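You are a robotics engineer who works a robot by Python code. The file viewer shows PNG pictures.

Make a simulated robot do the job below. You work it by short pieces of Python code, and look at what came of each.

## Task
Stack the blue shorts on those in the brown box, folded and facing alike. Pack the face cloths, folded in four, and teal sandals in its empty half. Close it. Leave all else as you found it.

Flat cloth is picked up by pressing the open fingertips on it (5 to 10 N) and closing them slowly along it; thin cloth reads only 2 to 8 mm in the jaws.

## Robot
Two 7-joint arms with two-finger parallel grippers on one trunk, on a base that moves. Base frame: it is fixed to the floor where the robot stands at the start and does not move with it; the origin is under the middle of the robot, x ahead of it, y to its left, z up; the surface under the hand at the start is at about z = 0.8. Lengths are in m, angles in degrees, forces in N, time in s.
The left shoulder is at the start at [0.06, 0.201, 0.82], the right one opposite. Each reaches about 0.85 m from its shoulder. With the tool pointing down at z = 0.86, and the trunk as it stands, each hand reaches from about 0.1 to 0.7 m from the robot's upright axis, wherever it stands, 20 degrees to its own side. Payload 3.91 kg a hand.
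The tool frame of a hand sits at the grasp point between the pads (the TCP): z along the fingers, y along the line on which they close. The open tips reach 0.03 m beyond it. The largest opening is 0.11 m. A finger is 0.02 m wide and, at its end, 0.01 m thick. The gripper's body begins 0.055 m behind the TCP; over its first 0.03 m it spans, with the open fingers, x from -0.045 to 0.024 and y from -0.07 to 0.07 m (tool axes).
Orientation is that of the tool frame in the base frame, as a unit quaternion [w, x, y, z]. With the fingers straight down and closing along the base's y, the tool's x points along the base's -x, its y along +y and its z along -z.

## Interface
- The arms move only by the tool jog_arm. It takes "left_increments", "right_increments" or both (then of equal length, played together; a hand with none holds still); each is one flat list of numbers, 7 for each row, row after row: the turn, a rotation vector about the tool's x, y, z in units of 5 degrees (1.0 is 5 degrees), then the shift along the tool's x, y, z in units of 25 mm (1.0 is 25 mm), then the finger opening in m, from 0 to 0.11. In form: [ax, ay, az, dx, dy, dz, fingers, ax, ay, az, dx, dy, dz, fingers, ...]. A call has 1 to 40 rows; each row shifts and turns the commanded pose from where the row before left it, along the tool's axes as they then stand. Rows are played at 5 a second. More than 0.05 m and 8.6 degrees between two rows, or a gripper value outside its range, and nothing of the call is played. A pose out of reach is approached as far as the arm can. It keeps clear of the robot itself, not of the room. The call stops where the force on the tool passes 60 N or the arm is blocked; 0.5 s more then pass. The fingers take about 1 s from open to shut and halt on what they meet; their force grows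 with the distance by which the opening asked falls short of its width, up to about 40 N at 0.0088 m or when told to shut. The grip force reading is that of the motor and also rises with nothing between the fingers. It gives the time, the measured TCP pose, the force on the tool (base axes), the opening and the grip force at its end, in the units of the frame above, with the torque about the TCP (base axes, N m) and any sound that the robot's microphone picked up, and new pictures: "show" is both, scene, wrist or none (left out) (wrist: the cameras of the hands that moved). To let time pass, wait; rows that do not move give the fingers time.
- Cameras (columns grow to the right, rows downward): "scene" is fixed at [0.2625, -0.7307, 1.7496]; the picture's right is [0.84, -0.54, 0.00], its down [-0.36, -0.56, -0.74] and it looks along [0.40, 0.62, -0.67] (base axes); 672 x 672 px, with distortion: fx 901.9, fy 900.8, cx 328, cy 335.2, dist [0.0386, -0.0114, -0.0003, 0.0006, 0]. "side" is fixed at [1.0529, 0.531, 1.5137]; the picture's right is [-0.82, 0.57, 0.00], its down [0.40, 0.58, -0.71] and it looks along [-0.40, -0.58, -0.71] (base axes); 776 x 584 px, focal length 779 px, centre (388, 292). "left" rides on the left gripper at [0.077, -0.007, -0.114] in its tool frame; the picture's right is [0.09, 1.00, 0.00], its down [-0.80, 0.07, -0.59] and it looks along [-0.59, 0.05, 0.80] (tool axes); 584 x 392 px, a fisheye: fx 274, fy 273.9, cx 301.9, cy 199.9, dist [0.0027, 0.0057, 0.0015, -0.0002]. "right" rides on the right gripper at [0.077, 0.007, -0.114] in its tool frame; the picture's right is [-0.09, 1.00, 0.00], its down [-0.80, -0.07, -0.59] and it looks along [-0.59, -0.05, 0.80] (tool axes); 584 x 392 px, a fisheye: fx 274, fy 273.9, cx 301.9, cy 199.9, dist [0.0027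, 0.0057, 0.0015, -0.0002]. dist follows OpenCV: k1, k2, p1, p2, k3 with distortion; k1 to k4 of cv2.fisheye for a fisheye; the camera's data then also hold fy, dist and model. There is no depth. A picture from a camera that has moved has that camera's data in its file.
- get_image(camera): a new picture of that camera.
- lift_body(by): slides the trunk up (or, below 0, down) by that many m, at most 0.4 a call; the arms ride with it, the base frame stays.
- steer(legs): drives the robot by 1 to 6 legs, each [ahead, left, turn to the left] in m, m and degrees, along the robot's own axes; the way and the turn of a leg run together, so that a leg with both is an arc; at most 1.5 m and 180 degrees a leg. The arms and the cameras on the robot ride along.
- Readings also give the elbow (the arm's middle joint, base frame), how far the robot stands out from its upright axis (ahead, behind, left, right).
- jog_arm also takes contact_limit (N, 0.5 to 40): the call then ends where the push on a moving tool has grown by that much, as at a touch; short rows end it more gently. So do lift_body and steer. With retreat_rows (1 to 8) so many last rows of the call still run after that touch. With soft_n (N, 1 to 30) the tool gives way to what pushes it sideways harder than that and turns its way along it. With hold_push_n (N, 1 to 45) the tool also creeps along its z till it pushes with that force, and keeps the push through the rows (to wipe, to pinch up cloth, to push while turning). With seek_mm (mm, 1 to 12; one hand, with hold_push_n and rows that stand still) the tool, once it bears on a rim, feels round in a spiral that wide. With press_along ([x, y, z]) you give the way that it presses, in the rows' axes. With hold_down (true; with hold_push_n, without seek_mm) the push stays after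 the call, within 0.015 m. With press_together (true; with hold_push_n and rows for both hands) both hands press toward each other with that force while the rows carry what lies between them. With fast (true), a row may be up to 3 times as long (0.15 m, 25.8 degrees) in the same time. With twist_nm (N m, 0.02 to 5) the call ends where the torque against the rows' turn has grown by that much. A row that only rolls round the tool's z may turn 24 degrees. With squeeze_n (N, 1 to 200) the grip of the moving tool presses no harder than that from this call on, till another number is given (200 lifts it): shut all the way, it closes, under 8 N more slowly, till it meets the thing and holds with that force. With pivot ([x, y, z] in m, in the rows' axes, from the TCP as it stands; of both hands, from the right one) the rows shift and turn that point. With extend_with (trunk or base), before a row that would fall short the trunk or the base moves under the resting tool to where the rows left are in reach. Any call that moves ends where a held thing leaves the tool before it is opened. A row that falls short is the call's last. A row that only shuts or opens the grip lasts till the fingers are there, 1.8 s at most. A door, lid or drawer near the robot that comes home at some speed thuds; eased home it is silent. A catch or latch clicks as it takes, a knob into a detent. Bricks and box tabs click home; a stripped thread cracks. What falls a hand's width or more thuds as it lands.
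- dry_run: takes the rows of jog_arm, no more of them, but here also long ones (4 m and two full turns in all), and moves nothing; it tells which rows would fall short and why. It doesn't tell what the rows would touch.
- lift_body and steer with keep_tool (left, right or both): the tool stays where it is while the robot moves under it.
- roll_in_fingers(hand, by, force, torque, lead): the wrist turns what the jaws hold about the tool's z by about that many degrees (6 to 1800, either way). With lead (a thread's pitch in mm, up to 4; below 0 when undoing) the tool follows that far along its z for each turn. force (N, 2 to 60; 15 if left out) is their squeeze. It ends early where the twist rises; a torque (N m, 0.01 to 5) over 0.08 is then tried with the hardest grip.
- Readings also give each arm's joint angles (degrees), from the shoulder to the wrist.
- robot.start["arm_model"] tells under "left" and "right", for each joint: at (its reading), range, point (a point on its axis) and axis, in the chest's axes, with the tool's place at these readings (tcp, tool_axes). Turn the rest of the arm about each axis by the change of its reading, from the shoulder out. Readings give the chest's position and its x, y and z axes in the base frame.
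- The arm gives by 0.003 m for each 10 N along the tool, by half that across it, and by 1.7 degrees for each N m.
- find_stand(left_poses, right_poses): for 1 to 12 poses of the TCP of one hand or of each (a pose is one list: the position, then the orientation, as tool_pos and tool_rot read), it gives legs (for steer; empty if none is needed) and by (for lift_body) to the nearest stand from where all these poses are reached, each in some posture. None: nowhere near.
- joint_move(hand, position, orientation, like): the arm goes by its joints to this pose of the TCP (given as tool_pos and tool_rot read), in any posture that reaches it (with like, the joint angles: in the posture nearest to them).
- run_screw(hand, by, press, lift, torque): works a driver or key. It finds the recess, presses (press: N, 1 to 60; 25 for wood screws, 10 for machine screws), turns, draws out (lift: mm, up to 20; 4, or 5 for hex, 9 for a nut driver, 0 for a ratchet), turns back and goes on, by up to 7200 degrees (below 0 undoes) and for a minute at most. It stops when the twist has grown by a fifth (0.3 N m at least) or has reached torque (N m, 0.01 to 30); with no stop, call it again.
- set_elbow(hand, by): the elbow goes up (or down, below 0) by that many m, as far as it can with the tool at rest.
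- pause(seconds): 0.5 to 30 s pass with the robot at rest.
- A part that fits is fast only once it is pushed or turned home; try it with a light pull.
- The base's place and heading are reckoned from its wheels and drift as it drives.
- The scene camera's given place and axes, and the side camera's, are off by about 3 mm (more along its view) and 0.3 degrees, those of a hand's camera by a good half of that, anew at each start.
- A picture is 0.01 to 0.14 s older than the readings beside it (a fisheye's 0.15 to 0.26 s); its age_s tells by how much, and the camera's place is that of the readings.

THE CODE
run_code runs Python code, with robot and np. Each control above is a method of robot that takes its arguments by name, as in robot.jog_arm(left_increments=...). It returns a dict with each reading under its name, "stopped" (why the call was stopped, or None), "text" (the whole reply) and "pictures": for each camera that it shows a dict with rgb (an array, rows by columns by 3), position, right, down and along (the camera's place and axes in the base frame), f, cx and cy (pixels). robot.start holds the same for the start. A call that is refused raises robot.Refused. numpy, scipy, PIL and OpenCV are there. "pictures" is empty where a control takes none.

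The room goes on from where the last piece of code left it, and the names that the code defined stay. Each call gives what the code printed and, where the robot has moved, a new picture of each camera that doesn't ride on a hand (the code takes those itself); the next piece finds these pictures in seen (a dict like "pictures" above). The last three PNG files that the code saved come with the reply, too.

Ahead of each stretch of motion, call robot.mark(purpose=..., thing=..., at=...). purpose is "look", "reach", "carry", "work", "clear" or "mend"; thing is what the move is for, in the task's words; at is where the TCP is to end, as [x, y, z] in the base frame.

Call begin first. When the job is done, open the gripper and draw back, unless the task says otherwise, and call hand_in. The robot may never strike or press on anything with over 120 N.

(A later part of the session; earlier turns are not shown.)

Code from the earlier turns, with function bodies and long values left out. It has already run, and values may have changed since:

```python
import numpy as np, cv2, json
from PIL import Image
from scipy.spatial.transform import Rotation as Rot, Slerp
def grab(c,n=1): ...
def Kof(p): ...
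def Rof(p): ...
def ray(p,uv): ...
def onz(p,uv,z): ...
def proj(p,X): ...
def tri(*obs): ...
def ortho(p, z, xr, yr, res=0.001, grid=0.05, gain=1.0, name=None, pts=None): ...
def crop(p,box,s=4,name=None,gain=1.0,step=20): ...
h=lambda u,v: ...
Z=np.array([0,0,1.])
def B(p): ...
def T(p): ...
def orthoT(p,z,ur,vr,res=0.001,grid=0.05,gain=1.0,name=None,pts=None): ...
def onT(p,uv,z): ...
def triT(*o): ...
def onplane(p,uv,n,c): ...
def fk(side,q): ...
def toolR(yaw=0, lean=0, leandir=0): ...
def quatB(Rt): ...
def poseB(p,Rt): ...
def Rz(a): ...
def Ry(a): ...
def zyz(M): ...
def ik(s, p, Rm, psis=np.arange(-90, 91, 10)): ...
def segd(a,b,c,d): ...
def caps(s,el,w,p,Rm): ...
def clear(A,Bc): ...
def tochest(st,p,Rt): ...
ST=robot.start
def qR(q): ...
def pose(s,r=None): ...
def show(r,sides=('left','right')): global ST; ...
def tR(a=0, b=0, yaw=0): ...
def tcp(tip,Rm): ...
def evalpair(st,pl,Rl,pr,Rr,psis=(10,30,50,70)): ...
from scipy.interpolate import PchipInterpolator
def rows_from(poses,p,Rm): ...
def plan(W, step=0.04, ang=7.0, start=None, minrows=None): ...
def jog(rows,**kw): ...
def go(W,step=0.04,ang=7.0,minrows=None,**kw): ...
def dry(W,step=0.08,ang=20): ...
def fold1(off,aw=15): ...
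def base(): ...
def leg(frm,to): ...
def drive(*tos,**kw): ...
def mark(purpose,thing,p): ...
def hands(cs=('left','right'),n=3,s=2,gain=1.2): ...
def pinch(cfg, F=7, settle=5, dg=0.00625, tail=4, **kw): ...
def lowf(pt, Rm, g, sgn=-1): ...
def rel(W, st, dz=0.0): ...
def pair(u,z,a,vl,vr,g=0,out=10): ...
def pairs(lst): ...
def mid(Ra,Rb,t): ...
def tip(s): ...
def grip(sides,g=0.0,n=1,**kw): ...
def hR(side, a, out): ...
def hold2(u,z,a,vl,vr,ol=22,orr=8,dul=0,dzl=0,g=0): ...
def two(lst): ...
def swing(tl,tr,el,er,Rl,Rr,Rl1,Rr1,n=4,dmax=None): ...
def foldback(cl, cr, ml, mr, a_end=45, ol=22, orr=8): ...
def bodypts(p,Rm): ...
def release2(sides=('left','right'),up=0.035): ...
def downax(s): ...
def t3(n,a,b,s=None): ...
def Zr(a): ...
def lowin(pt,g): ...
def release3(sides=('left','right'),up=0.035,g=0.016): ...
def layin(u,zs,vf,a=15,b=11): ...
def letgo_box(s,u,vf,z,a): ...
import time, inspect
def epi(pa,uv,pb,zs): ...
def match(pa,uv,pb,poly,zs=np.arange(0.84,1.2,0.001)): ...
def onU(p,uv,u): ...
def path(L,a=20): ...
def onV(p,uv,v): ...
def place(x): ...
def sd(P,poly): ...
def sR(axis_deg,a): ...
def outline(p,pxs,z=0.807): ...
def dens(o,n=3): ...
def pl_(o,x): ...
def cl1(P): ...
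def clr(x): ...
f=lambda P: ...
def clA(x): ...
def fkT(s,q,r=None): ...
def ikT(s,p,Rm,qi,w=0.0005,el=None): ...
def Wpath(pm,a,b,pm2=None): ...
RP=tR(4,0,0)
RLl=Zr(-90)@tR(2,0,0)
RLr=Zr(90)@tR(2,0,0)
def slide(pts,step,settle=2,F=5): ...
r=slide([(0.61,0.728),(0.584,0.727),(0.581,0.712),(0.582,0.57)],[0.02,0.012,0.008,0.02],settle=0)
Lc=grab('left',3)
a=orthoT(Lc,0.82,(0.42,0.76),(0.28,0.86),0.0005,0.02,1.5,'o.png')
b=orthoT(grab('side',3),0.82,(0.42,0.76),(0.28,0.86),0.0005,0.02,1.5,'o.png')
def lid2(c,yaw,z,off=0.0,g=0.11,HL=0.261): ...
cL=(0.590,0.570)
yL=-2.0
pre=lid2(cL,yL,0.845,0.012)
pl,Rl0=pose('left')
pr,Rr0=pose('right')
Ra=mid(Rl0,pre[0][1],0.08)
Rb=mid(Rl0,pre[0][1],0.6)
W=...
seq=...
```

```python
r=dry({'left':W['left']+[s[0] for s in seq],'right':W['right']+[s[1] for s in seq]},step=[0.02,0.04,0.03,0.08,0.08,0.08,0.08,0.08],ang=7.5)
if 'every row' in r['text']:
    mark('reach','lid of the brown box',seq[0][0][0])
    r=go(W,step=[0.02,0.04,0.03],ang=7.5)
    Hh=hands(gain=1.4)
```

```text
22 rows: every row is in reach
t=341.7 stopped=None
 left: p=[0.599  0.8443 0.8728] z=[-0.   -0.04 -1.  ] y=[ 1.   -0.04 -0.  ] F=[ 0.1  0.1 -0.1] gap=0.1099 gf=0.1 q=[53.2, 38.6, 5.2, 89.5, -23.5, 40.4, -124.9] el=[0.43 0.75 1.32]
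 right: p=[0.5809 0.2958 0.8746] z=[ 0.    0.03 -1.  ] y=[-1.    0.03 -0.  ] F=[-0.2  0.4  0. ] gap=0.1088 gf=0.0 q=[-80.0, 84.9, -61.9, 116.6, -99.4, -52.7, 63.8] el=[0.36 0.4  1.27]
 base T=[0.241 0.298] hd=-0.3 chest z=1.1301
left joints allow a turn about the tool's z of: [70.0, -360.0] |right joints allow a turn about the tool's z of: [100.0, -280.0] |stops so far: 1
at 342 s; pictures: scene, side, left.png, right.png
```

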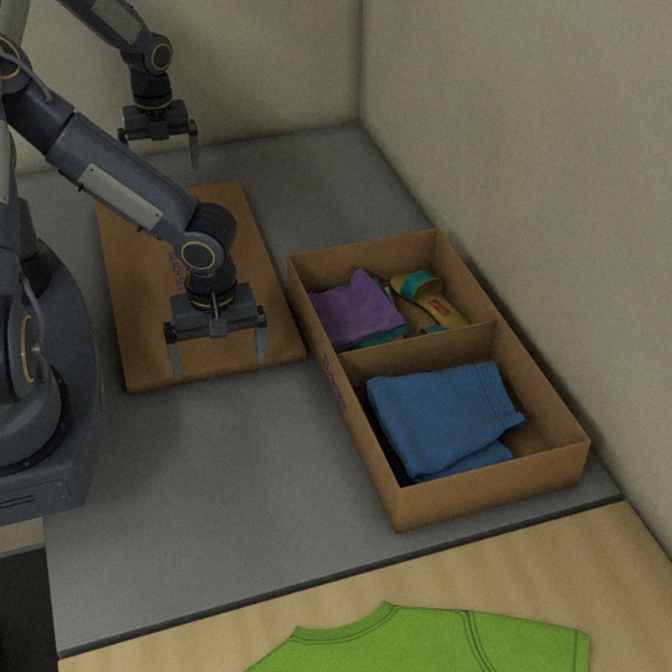

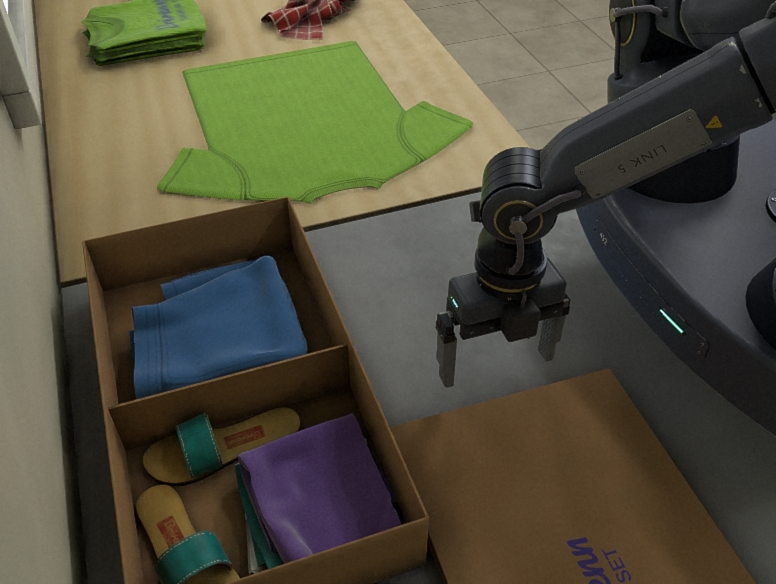

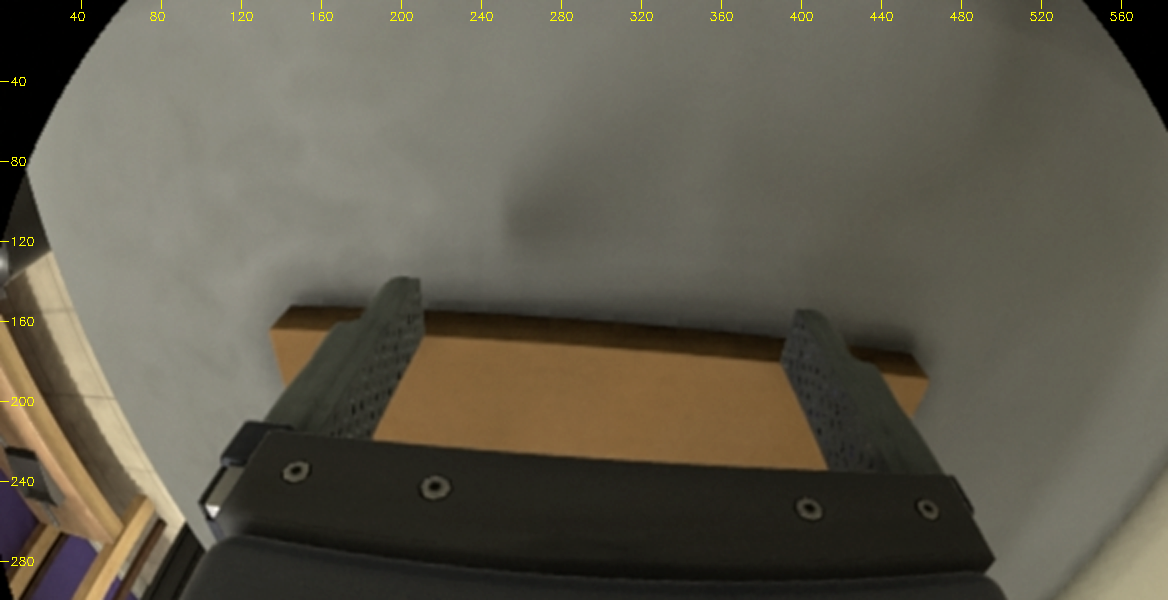

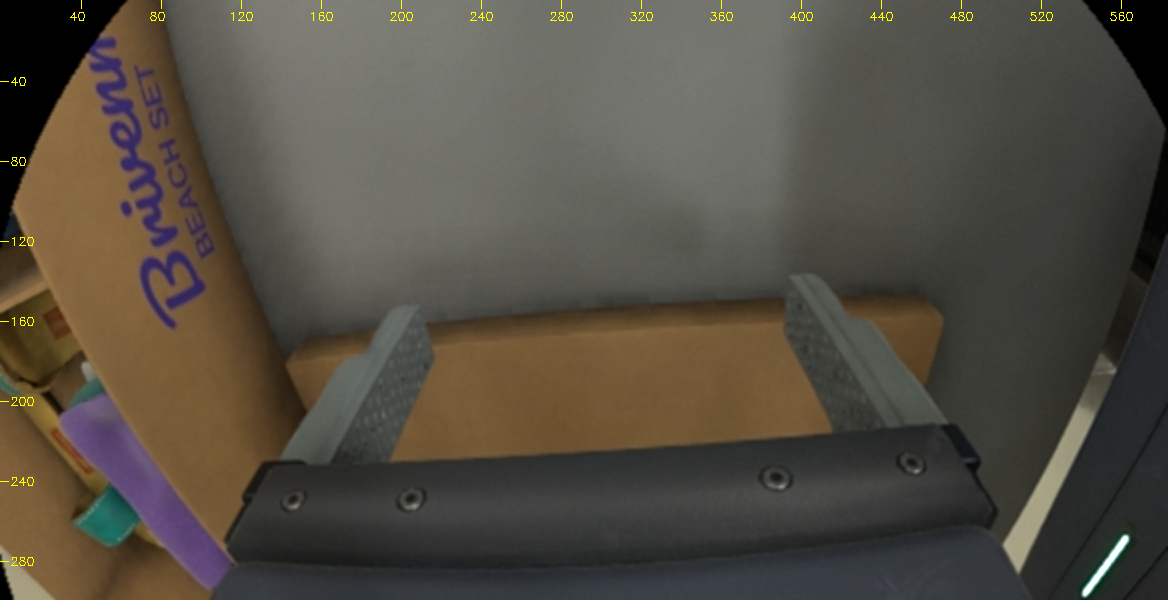

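```python
Lc=grab('left',4); Rc=grab('right',4); L12_,R12_=Lc,Rc
a=crop(Lc,(125,140,165,180),s=12,gain=2.0,step=5); b=crop(Lc,(435,165,475,205),s=12,gain=2.0,step=5)
c=crop(Rc,(130,160,170,200),s=12,gain=2.2,step=5); d=crop(Rc,(442,135,482,175),s=12,gain=2.2,step=5)
Image.fromarray(np.vstack([np.hstack([a,b]),np.hstack([c,d])])).save('c.png')
```

```text
at 342 s; pictures: c.png
```

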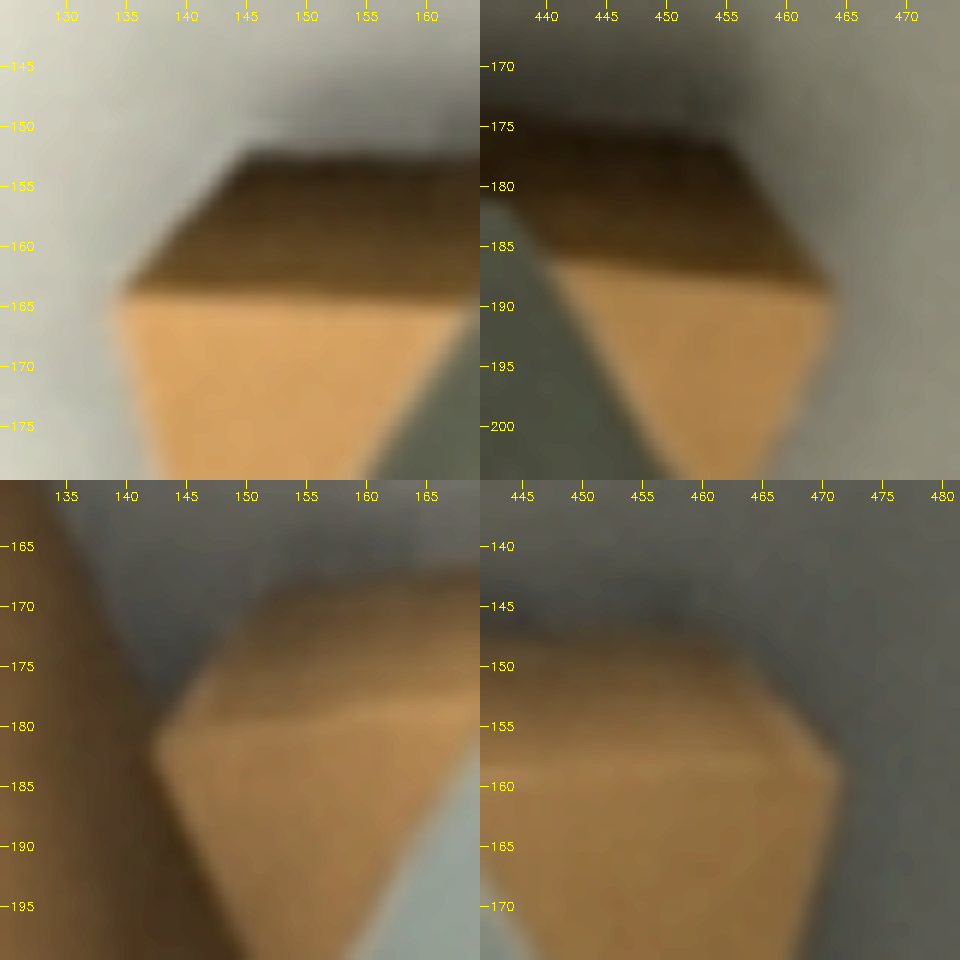

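```python
for zt in (0.819,0.821):
    nl=onT(Lc,(133.7,164),zt); fl=onT(Lc,(464.8,189),zt); fr=onT(Rc,(142,181.3),zt); nr=onT(Rc,(472,158),zt)
    print(zt,nl,fl,fr,nr); print(' W',np.linalg.norm(fl-nl),np.linalg.norm(fr-nr),'L',np.linalg.norm(nl-nr),np.linalg.norm(fl-fr),'c',(nl+fl+fr+nr)/4)
    ev=(nl+fl-fr-nr)/2; print(' yaw',-np.degrees(np.arctan2(ev[0],ev[1])),np.degrees(np.arctan2((fl-nl)[1],(fl-nl)[0])),np.degrees(np.arctan2((fr-nr)[1],(fr-nr)[0])))
print('bottom',onT(Lc,(145,151.8),0.80),onT(Lc,(455.5,176.3),0.80),onT(Rc,(152,168.5),0.80),onT(Rc,(462,147.5),0.80))
print(tip('left'),tip('right'))
```

```text
0.819 [0.4656 0.8226 0.819 ] [0.737  0.8132 0.819 ] [0.7161 0.3111 0.819 ] [0.4489 0.3209 0.819 ]
 W 0.2715627367662949 0.26737965517219137 L 0.5019778680380242 0.5025347948152447 c [0.5919 0.567  0.819 ]
 yaw -2.145162978633398 -1.9836592564256508 -2.100475563863078
0.821 [0.4671 0.8239 0.821 ] [0.7353 0.8146 0.821 ] [0.7143 0.31   0.821 ] [0.4504 0.3196 0.821 ]
 W 0.2683611931706966 0.2640745538668957 L 0.5045764362314197 0.505036790739051 c [0.5918 0.567  0.821 ]
 yaw -2.1400003484506684 -1.9859706828402934 -2.0833537338686394
bottom [0.4666 0.8231 0.8   ] [0.7368 0.8133 0.8   ] [0.7151 0.3108 0.8   ] [0.4481 0.3218 0.8   ]
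[0.5989 0.8432 0.8428] [0.581  0.2968 0.8446]
at 342 s; pictures: none, as the robot has not moved
```

```python
cL=(0.5919,0.567); yL=-2.1
a=lid2(cL,yL,0.826,0.007); b=lid2(cL,yL,0.8038,0.003)
mark('reach','lid of the brown box',b[0][0])
r=go({'left':[a[0],b[0]],'right':[a[1],b[1]]},step=[0.012,0.008])
def pivot():
    pr,Rr=pose('right'); m=(tip('left')+tip('right'))/2+Z*0.006
    return [float(x) for x in Rr.T@(m-pr)]
if r['stopped'] is None and abs(T(r['left_ft_force'])[2])<2.5 and abs(T(r['right_ft_force'])[2])<2.5:
    z=[0,0,0,0,0,0,0.11]*6
    r=jog({'left':z,'right':z},hold_push_n=7,press_together=True,pivot=pivot())
    print(tip('left'),tip('right'),np.linalg.norm(tip('left')-tip('right')))
Hh=hands(gain=1.4)
```

```text
t=343.2 stopped=None
 left: p=[0.6018 0.832  0.8343] z=[-0.   -0.04 -1.  ] y=[ 1.   -0.04 -0.  ] F=[ 0.1  0.1 -0.1] gap=0.1099 gf=0.1 q=[52.0, 43.4, 3.6, 89.8, -25.1, 35.4, -122.3] el=[0.45 0.75 1.3 ]
 right: p=[0.5818 0.3023 0.8342] z=[ 0.    0.03 -1.  ] y=[-1.    0.03 -0.  ] F=[0.  0.  0.1] gap=0.1088 gf=0.1 q=[-77.7, 89.9, -57.3, 114.0, -93.5, -49.7, 61.8] el=[0.37 0.41 1.25]
 base T=[0.241 0.298] hd=-0.3 chest z=1.1305
left joints allow a turn about the tool's z of: [70.0, -360.0] |right joints allow a turn about the tool's z of: [110.0, -280.0] |stops so far: 1
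t=344.5 stopped=None
 left: p=[0.6013 0.8281 0.8344] z=[-0.   -0.02 -1.  ] y=[ 1.   -0.03  0.  ] F=[0.4 7.1 0.2] gap=0.1099 gf=0.1 q=[51.1, 43.0, 2.8, 91.1, -25.7, 34.1, -121.0] el=[0.45 0.75 1.3 ]
 right: p=[0.5832 0.3072 0.8344] z=[ 0.    0.02 -1.  ] y=[-1.    0.04 -0.  ] F=[-0.1 -7.  -0.4] gap=0.1088 gf=0.2 q=[-78.2, 90.1, -57.3, 112.9, -94.8, -49.7, 64.3] el=[0.37 0.41 1.24]
 base T=[0.241 0.298] hd=-0.3 chest z=1.1304
left joints allow a turn about the tool's z of: [70.0, -360.0] |right joints allow a turn about the tool's z of: [100.0, -280.0] |stops so far: 1
[0.6013 0.8274 0.8044] [0.5833 0.3079 0.8044] 0.5198122398646493
at 345 s; pictures: scene, side, left.png, right.png
```

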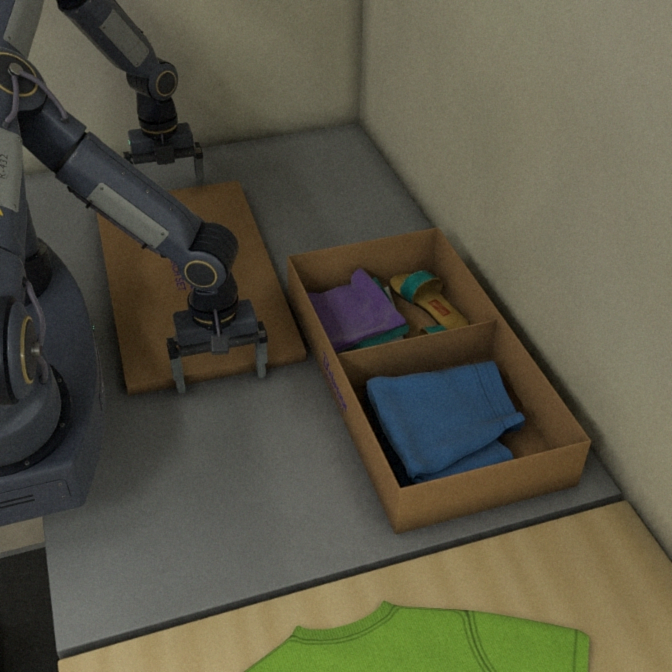

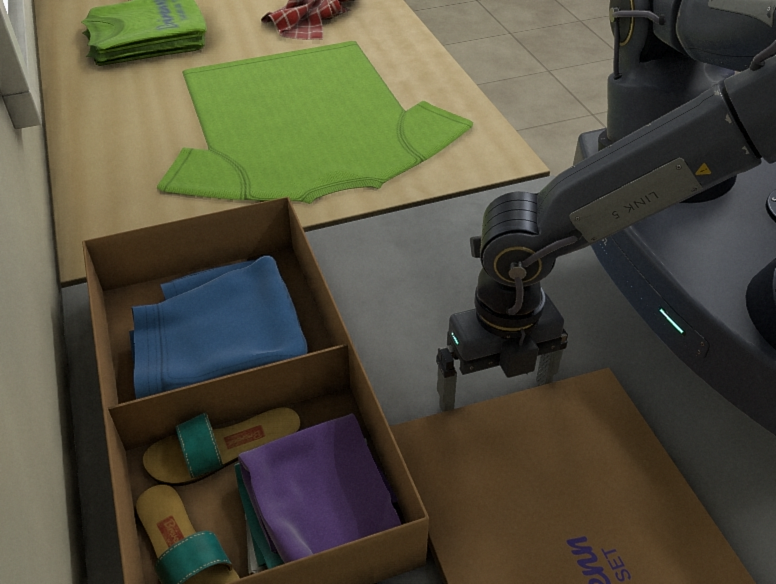

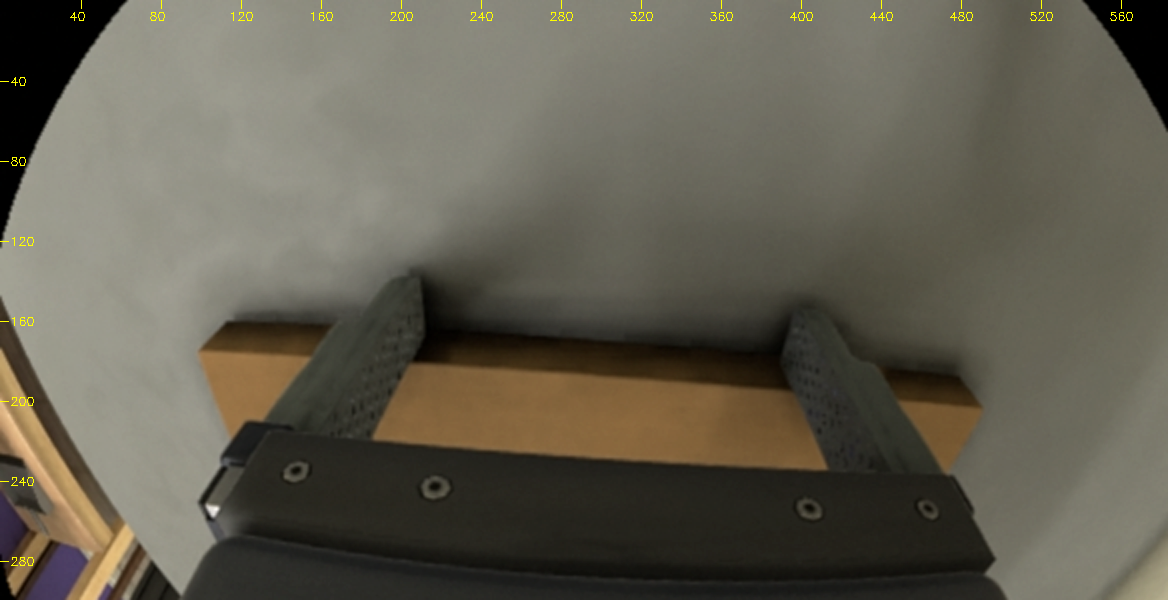

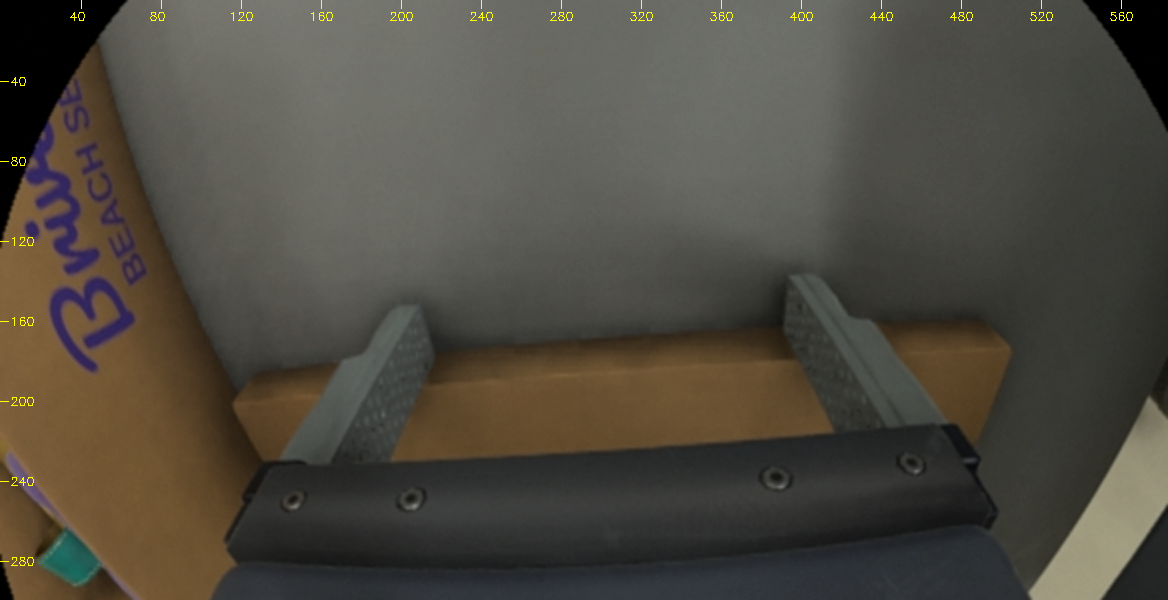

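```python
RC={'left':b[0][1].copy(),'right':b[1][1].copy()}
def carry_rows(way,step,minrows=None):
    # way: [(shift of the lid's middle from now, turn about z from now, roll about u, pitch about v)]
    m=(tip('left')+tip('right'))/2; W={}; st={}
    for s in ('left','right'):
        p=pose(s)[0]; st[s]=(p,RC[s],0.11); W[s]=[]
        for w in way:
            Q=Rot.from_euler('zxy',list(w[1:])+[0]*(4-len(w)),degrees=True).as_matrix()
            W[s].append((m+np.array(w[0])+Q@(p-m),Q@RC[s],0.11))
    rows,_=plan(W,step,5,start=st,minrows=minrows)
    return rows,{s:W[s][-1][1] for s in W}
def carry(way,step,F=7,tail=0,minrows=None,**kw):
    rows,Rn=carry_rows(way,step,minrows)
    rows={s:list(v)+[0,0,0,0,0,0,0.11]*tail for s,v in rows.items()}
    r=jog(rows,hold_push_n=F,press_together=True,**kw); RC.update(Rn)
    print(tip('left'),tip('right'),np.linalg.norm(tip('left')-tip('right')).round(4)); return r
mark('carry','lid of the brown box',lid2((0.861,0.221),0,0.876)[0][0])
r=carry([((0,0,0.025),0)],0.006)
Hh=hands(gain=1.4)
```

```text
t=345.9 stopped=None
 left: p=[0.6009 0.8281 0.8599] z=[-0.   -0.02 -1.  ] y=[ 1.   -0.03  0.  ] F=[-0.1  7.7 -0.6] gap=0.1099 gf=0.0 q=[51.0, 39.4, 3.6, 92.3, -25.2, 36.6, -121.3] el=[0.44 0.74 1.32]
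 right: p=[0.5817 0.3073 0.8587] z=[ 0.    0.02 -1.  ] y=[-1.    0.04 -0.  ] F=[ 0.1 -7.5 -1.1] gap=0.1088 gf=0.1 q=[-79.9, 87.1, -59.7, 114.2, -98.6, -51.4, 66.3] el=[0.36 0.4  1.26]
 base T=[0.241 0.298] hd=-0.3 chest z=1.1304
left joints allow a turn about the tool's z of: [70.0, -360.0] |right joints allow a turn about the tool's z of: [100.0, -280.0] |stops so far: 1
[0.6009 0.8274 0.8299] [0.5818 0.308  0.8287] 0.5198
at 346 s; pictures: scene, side, left.png, right.png
```

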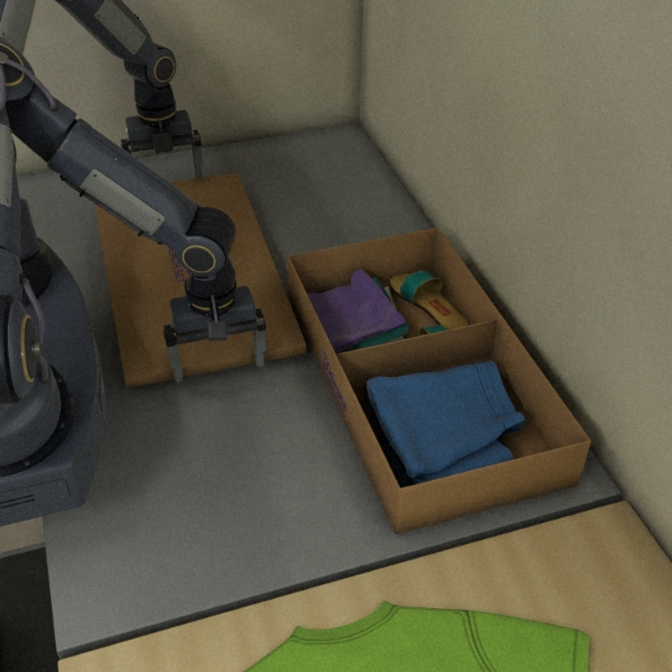

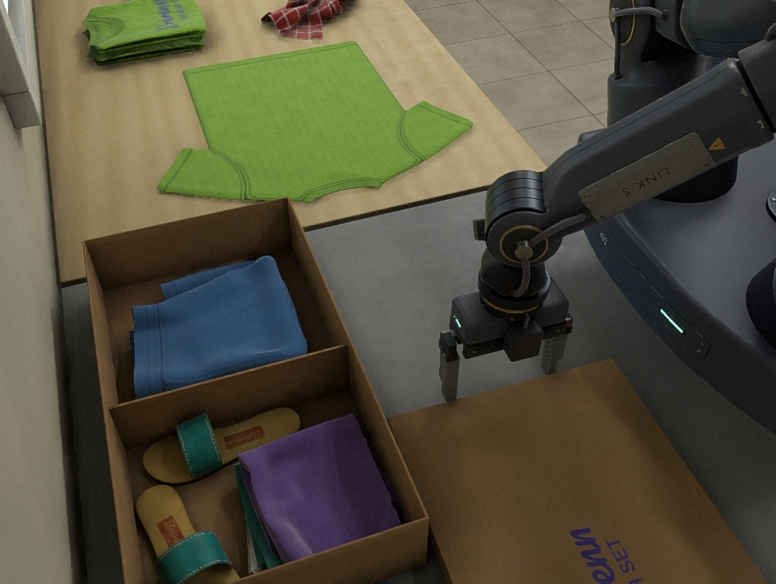

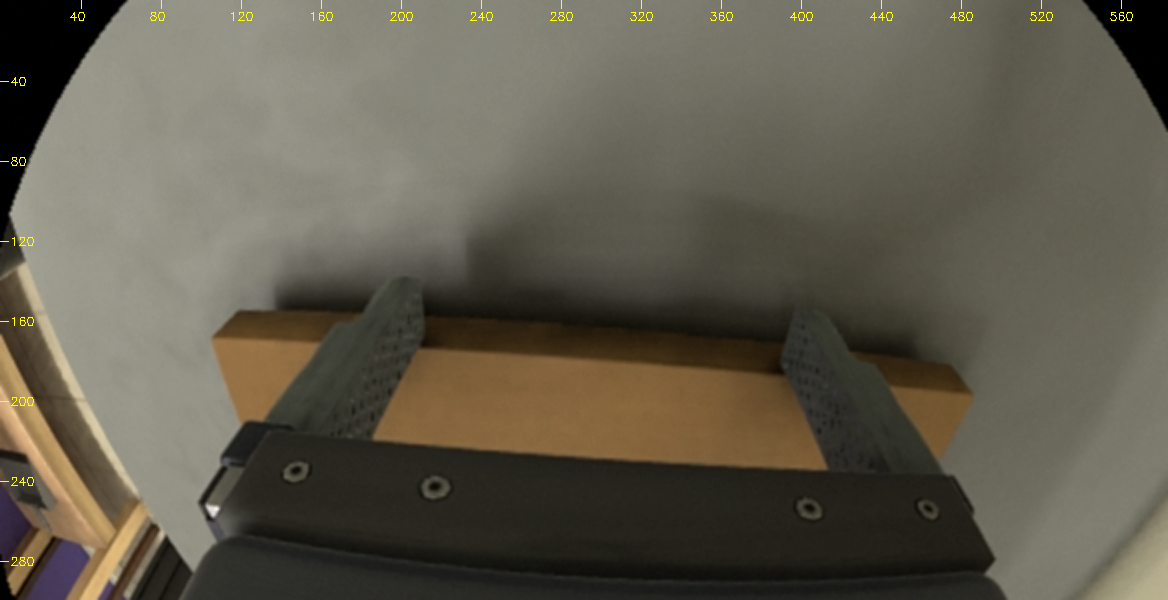

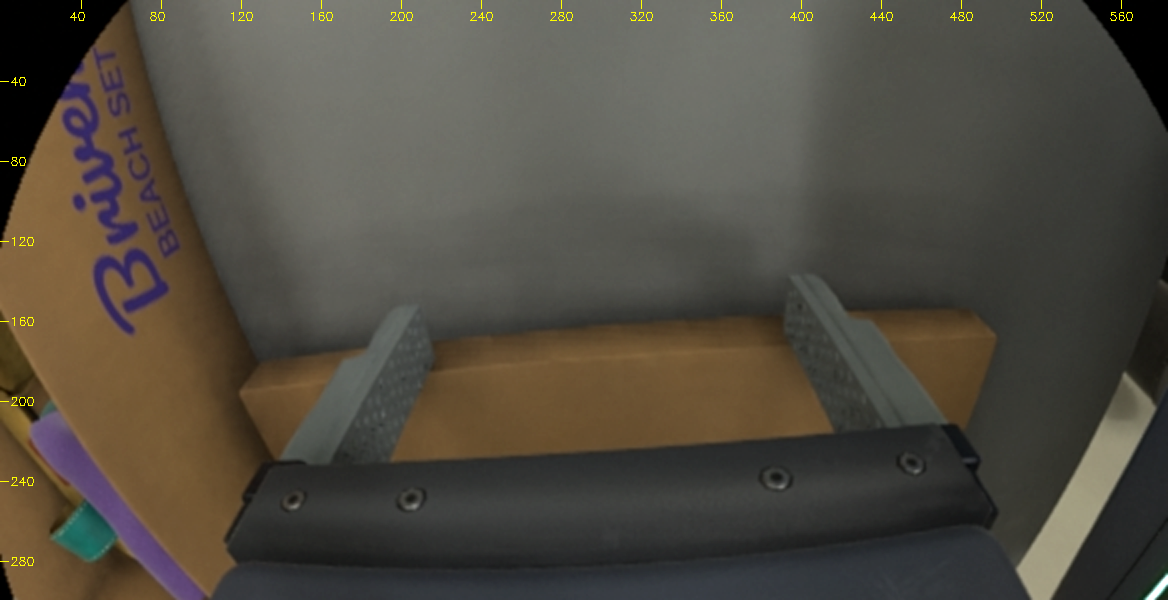

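```python
def edgez(p,s,uv):
    # height of a point on the lid's end face, seen by that hand's camera
    o=T(np.array(p['position'])); q=T(onz(p,uv,0.7)); d=q-o
    n=tip('left')-tip('right'); n[2]=0; n/=np.linalg.norm(n); p0=tip(s)+n*(-0.009 if s=='left' else 0.009)
    return o+d*((p0-o)@n)/(d@n)
def prof(p,x,y0,y1):
    g=p['rgb'][y0:y1,x-6:x+7].astype(float).mean(1); v=g[:,0]; d=np.diff(v); i=np.argmax(d); w=np.clip(d[max(i-2,0):i+3],0,None); return y0+0.5+(np.arange(max(i-2,0),i+3)[:len(w)]*w).sum()/w.sum()
for k in range(4):
    Lc=grab('left',1); print(prof(Lc,300,168,195),prof(Lc,240,165,190),prof(Lc,360,172,200))
    time.sleep(0.3)
Lc=grab('left',2); Rc=grab('right',2)
print(edgez(Lc,'left',(300,prof(Lc,300,168,195))),edgez(Lc,'left',(300,163)),tip('left'))
print(onT(Lc,(106,169),0.836),onT(Lc,(486,196),0.836),onT(Rc,(119,196),0.836),onT(Rc,(498,168),0.836))
print(ST['text'])
```

```text
179.56821963394344 175.44642857142858 184.53247863247864
179.58186195826644 175.43607954545456 184.45730706075534
179.58828522920203 175.40106544901064 184.53508771929825
179.57561436672967 175.42013311148085 184.51335877862596
[0.5999 0.8184 0.838 ] [0.5997 0.8185 0.8186] [0.6009 0.8274 0.8299]
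[0.465  0.8213 0.836 ] [0.736 0.813 0.836] [0.7156 0.3117 0.836 ] [0.4487 0.3212 0.836 ]
time: 345.9
left_tool_pos: [0.7902, 0.6499, 0.8599]
left_tool_rot: [0.007, 0.801, 0.598, -0.009]
left_ft_force: [1.9, 7.5, -0.6]
left_moment: [0.23, -0.1, 0.0]
left_finger_gap: 0.1099
left_finger_force: 0.0
left_joint angles: [51.0, 39.4, 3.6, 92.3, -25.2, 36.6, -121.3]
left_elbow: [0.611, 0.61, 1.319]
right_tool_pos: [0.6404, 0.1507, 0.8587]
right_tool_rot: [0.01, -0.597, 0.802, 0.006]
right_ft_force: [-1.8, -7.3, -1.1]
right_moment: [-0.27, 0.12, -0.11]
right_finger_gap: 0.1088
right_finger_force: 0.1
right_joint angles: [-79.9, 87.1, -59.7, 114.2, -98.6, -51.4, 66.3]
right_elbow: [0.449, 0.299, 1.261]
left joints allow a turn about the tool's z of: [70.0, -360.0]
right joints allow a turn about the tool's z of: [100.0, -280.0]
trunk travel left (down, up): [-0.574, 0.016]
robot x, y, heading: [0.3085, 0.2278, -14.9]
stands out: [0.43, 0.29, 0.64, 0.29]
chest position: [0.3096, 0.2294, 1.1304]
chest axes: [[0.9665, -0.2566, -0.0013], [0.2566, 0.9665, -0.0019], [0.0018, 0.0015, 1.0]]
stops so far: 1
at 346 s; pictures: none, as the robot has not moved
```

```python
mark('mend','lid of the brown box',lid2(cL,yL,0.8035)[0][0])
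z=[0,0,0,0,0,0,0.11]*4
r=jog({'left':z,'right':z},hold_push_n=14,press_together=True)
def lidz():
    Lc=grab('left',2); Rc=grab('right',2)
    e=edgez(Lc,'left',(300,prof(Lc,300,168,195)))
    g=Rc['rgb'][160:200,294:307].astype(float).mean(1)[:,0]; g=np.convolve(g,[0.25,0.5,0.25],'same'); d=np.diff(g)[8:-3]; i=np.argmax(d)+8
    e2=edgez(Rc,'right',(300,160.5+i))
    print('lid top over tips: left',round(e[2]-tip('left')[2],4),'right',round(e2[2]-tip('right')[2],4),'| sep',np.linalg.norm(tip('left')-tip('right')).round(4))
    return Lc,Rc
Lc,Rc=lidz()
Image.fromarray(np.vstack([crop(Lc,(80,120,520,250),s=3,gain=1.6),crop(Rc,(80,120,520,250),s=3,gain=1.8)])).save('c.png')
```

```text
t=346.9 stopped=None
 left: p=[0.6014 0.8279 0.8604] z=[-0.   -0.01 -1.  ] y=[ 1.   -0.03 -0.  ] F=[ 0.7 14.  -0.7] gap=0.1099 gf=0.1 q=[50.4, 39.3, 3.1, 92.6, -25.6, 36.2, -120.6] el=[0.44 0.74 1.32]
 right: p=[0.5825 0.3075 0.8583] z=[-0.    0.02 -1.  ] y=[-1.    0.04  0.  ] F=[ -0.7 -13.9  -1.3] gap=0.1088 gf=0.0 q=[-79.8, 87.2, -59.7, 113.9, -99.0, -51.5, 66.7] el=[0.36 0.4  1.26]
 base T=[0.241 0.298] hd=-0.3 chest z=1.1304
left joints allow a turn about the tool's z of: [70.0, -360.0] |right joints allow a turn about the tool's z of: [100.0, -280.0] |stops so far: 1
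lid top over tips: left 0.008 right -0.0011 | sep 0.5199
at 347 s; pictures: scene, side, c.png
```

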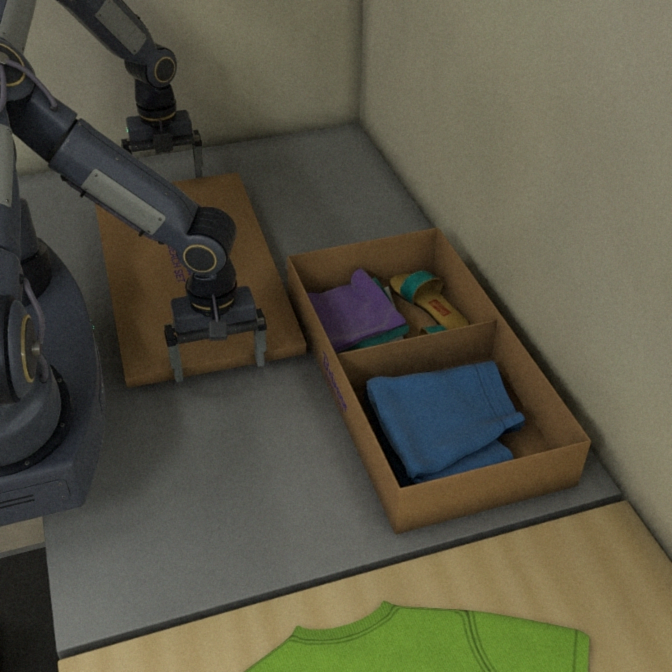

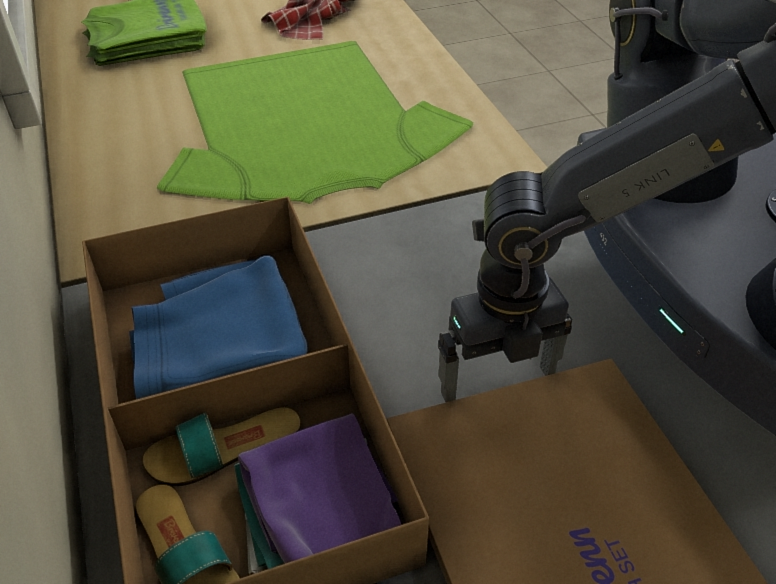

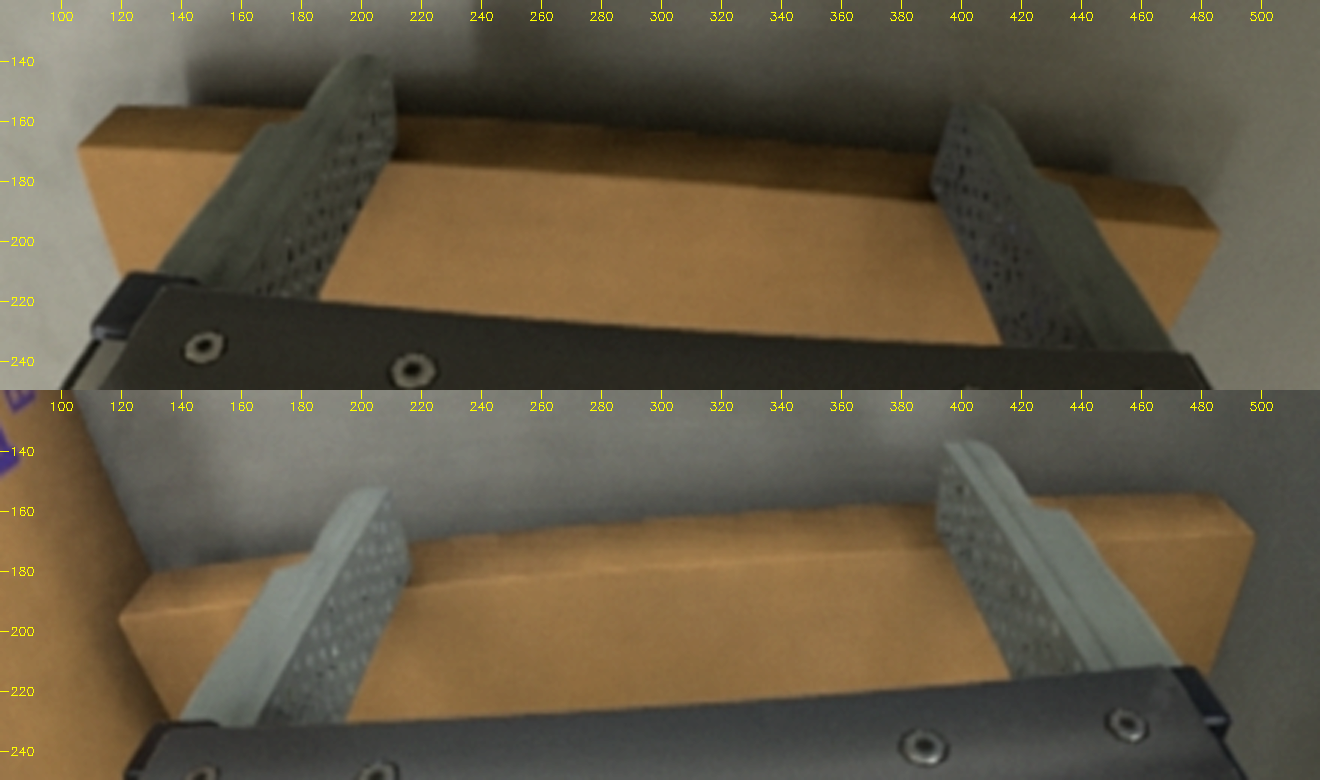

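```python
dz=0.8032-(tip('left')[2]+tip('right')[2])/2
r=carry([((0,0,-0.014),0,-0.15)],0.005,F=12)
r=carry([((0,0,0.8032-(tip('left')[2]+tip('right')[2])/2),0)],0.003,F=6)
Lc,Rc=lidz()
Image.fromarray(np.vstack([crop(Lc,(80,120,520,250),s=3,gain=1.6),crop(Rc,(80,120,520,250),s=3,gain=1.8)])).save('c.png')
```

```text
t=348.0 stopped=None
 left: p=[0.6015 0.8277 0.8451] z=[-0.   -0.02 -1.  ] y=[ 1.   -0.03 -0.  ] F=[ 0.4 11.9 -0.6] gap=0.1099 gf=0.1 q=[50.6, 41.4, 2.8, 91.9, -25.9, 34.8, -120.5] el=[0.44 0.75 1.31]
 right: p=[0.582  0.3072 0.8449] z=[ 0.    0.02 -1.  ] y=[-1.    0.04  0.  ] F=[ -0.4 -11.8  -0.9] gap=0.1088 gf=0.1 q=[-78.8, 88.5, -58.0, 113.5, -97.0, -50.1, 65.6] el=[0.37 0.4  1.25]
 base T=[0.241 0.298] hd=-0.3 chest z=1.1304
left joints allow a turn about the tool's z of: [70.0, -360.0] |right joints allow a turn about the tool's z of: [100.0, -280.0] |stops so far: 1
[0.6014 0.8272 0.8151] [0.582  0.3078 0.8149] 0.5198
t=349.3 stopped=None
 left: p=[0.6014 0.8281 0.8335] z=[ 0.   -0.03 -1.  ] y=[ 1.   -0.03  0.  ] F=[0.3 5.2 0.2] gap=0.1099 gf=0.1 q=[51.3, 43.2, 3.0, 91.0, -25.8, 34.2, -121.0] el=[0.45 0.75 1.3 ]
 right: p=[0.5822 0.307  0.8341] z=[ 0.    0.03 -1.  ] y=[-1.    0.04 -0.  ] F=[-0.  -5.1 -0.4] gap=0.1088 gf=0.1 q=[-77.7, 89.4, -56.6, 113.2, -94.8, -48.9, 63.8] el=[0.37 0.41 1.25]
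 base T=[0.241 0.298] hd=-0.3 chest z=1.1304
left joints allow a turn about the tool's z of: [70.0, -360.0] |right joints allow a turn about the tool's z of: [100.0, -280.0] |stops so far: 1
[0.6014 0.8274 0.8035] [0.5823 0.3078 0.8041] 0.5199
lid top over tips: left 0.0165 right 0.0011 | sep 0.5199
at 349 s; pictures: scene, side, c.png
```

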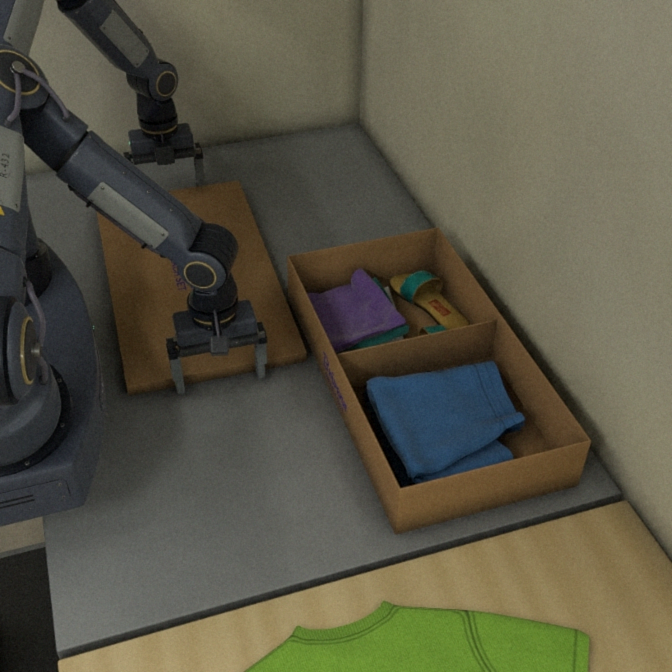

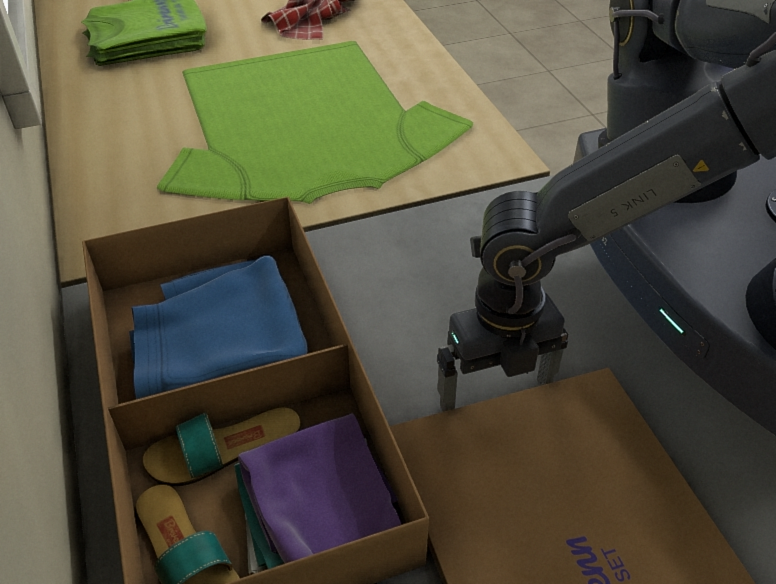

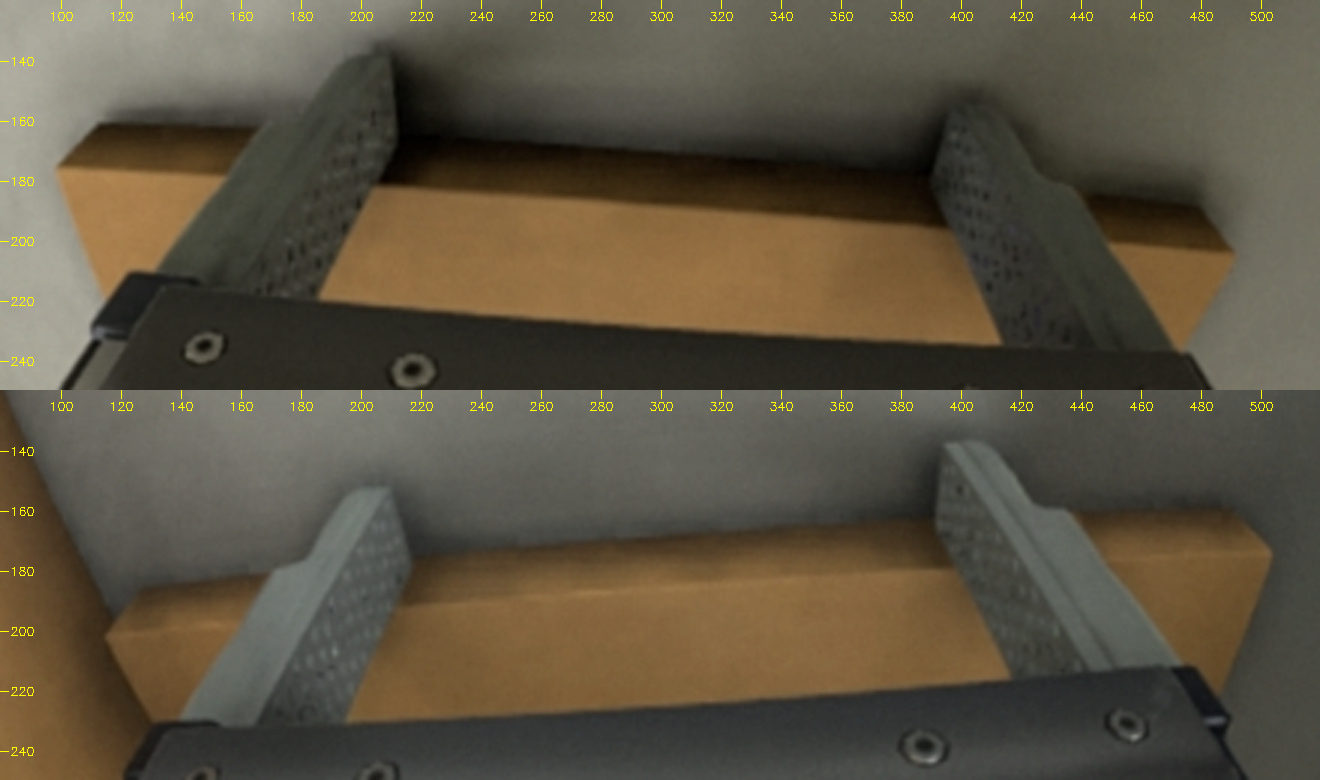

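```python
def smooth_rows(way,n,lead=0,tail=0):
    # way: list of (shift, turn); played with eased start and end over n rows
    m=(tip('left')+tip('right'))/2
    P=np.array([[0,0,0,0.]]+[list(w[0])+[w[1]] for w in way]); s=np.r_[0,np.cumsum(np.linalg.norm(np.diff(P[:,:3],axis=0),axis=1)+1e-6)]
    t=np.linspace(0,1,n+1); v=np.minimum(1,np.minimum(t[1:]-0.5/n,1-t[1:]+0.5/n)*n/min(3.0,n/2)); tt=np.cumsum(v)/v.sum()*s[-1]; tt[-1]=s[-1]
    Q=PchipInterpolator(s,P)(tt) if len(P)>2 else np.outer(tt/s[-1],P[1])
    rows={}; Rn={}
    for sd_ in ('left','right'):
        p=pose(sd_)[0]; PS=[(m+q[:3]+Zr(q[3])@(p-m),Zr(q[3])@RC[sd_],0.11) for q in Q]
        rows[sd_]=[0,0,0,0,0,0,0.11]*lead+list(rows_from(PS,p,RC[sd_]))+[0,0,0,0,0,0,0.11]*tail; Rn[sd_]=PS[-1][1]
    return rows,Rn
def carry2(way,n,F=14,lead=0,tail=0,**kw):
    rows,Rn=smooth_rows(way,n,lead,tail); r=jog(rows,hold_push_n=F,press_together=True,**kw); RC.update(Rn)
    print(tip('left'),tip('right')); return r
mark('carry','lid of the brown box',lid2((0.861,0.221),0,0.876)[0][0])
r=carry2([((0,0,0.03),0)],7,lead=3)
Lc,Rc=lidz()
Image.fromarray(np.vstack([crop(Lc,(80,120,520,250),s=3,gain=1.6),crop(Rc,(80,120,520,250),s=3,gain=1.8)])).save('c.png')
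```

```text
t=351.6 stopped=None
 left: p=[0.6015 0.828  0.8636] z=[-0.   -0.01 -1.  ] y=[ 1.   -0.03  0.  ] F=[ 0.7 13.8 -0.5] gap=0.1099 gf=0.0 q=[50.5, 38.8, 3.5, 92.7, -25.7, 36.5, -120.7] el=[0.44 0.74 1.32]
 right: p=[0.5816 0.3078 0.8626] z=[ 0.    0.01 -1.  ] y=[-1.    0.04 -0.  ] F=[ -0.4 -13.5  -1. ] gap=0.1088 gf=0.1 q=[-80.1, 86.2, -59.5, 114.2, -100.2, -50.9, 67.7] el=[0.36 0.4  1.27]
 base T=[0.241 0.298] hd=-0.3 chest z=1.1304
left joints allow a turn about the tool's z of: [70.0, -360.0] |right joints allow a turn about the tool's z of: [100.0, -280.0] |stops so far: 1
[0.6015 0.8276 0.8336] [0.5817 0.3082 0.8326]
lid top over tips: left 0.0146 right -0.006 | sep 0.5197
at 352 s; pictures: scene, side, c.png
```

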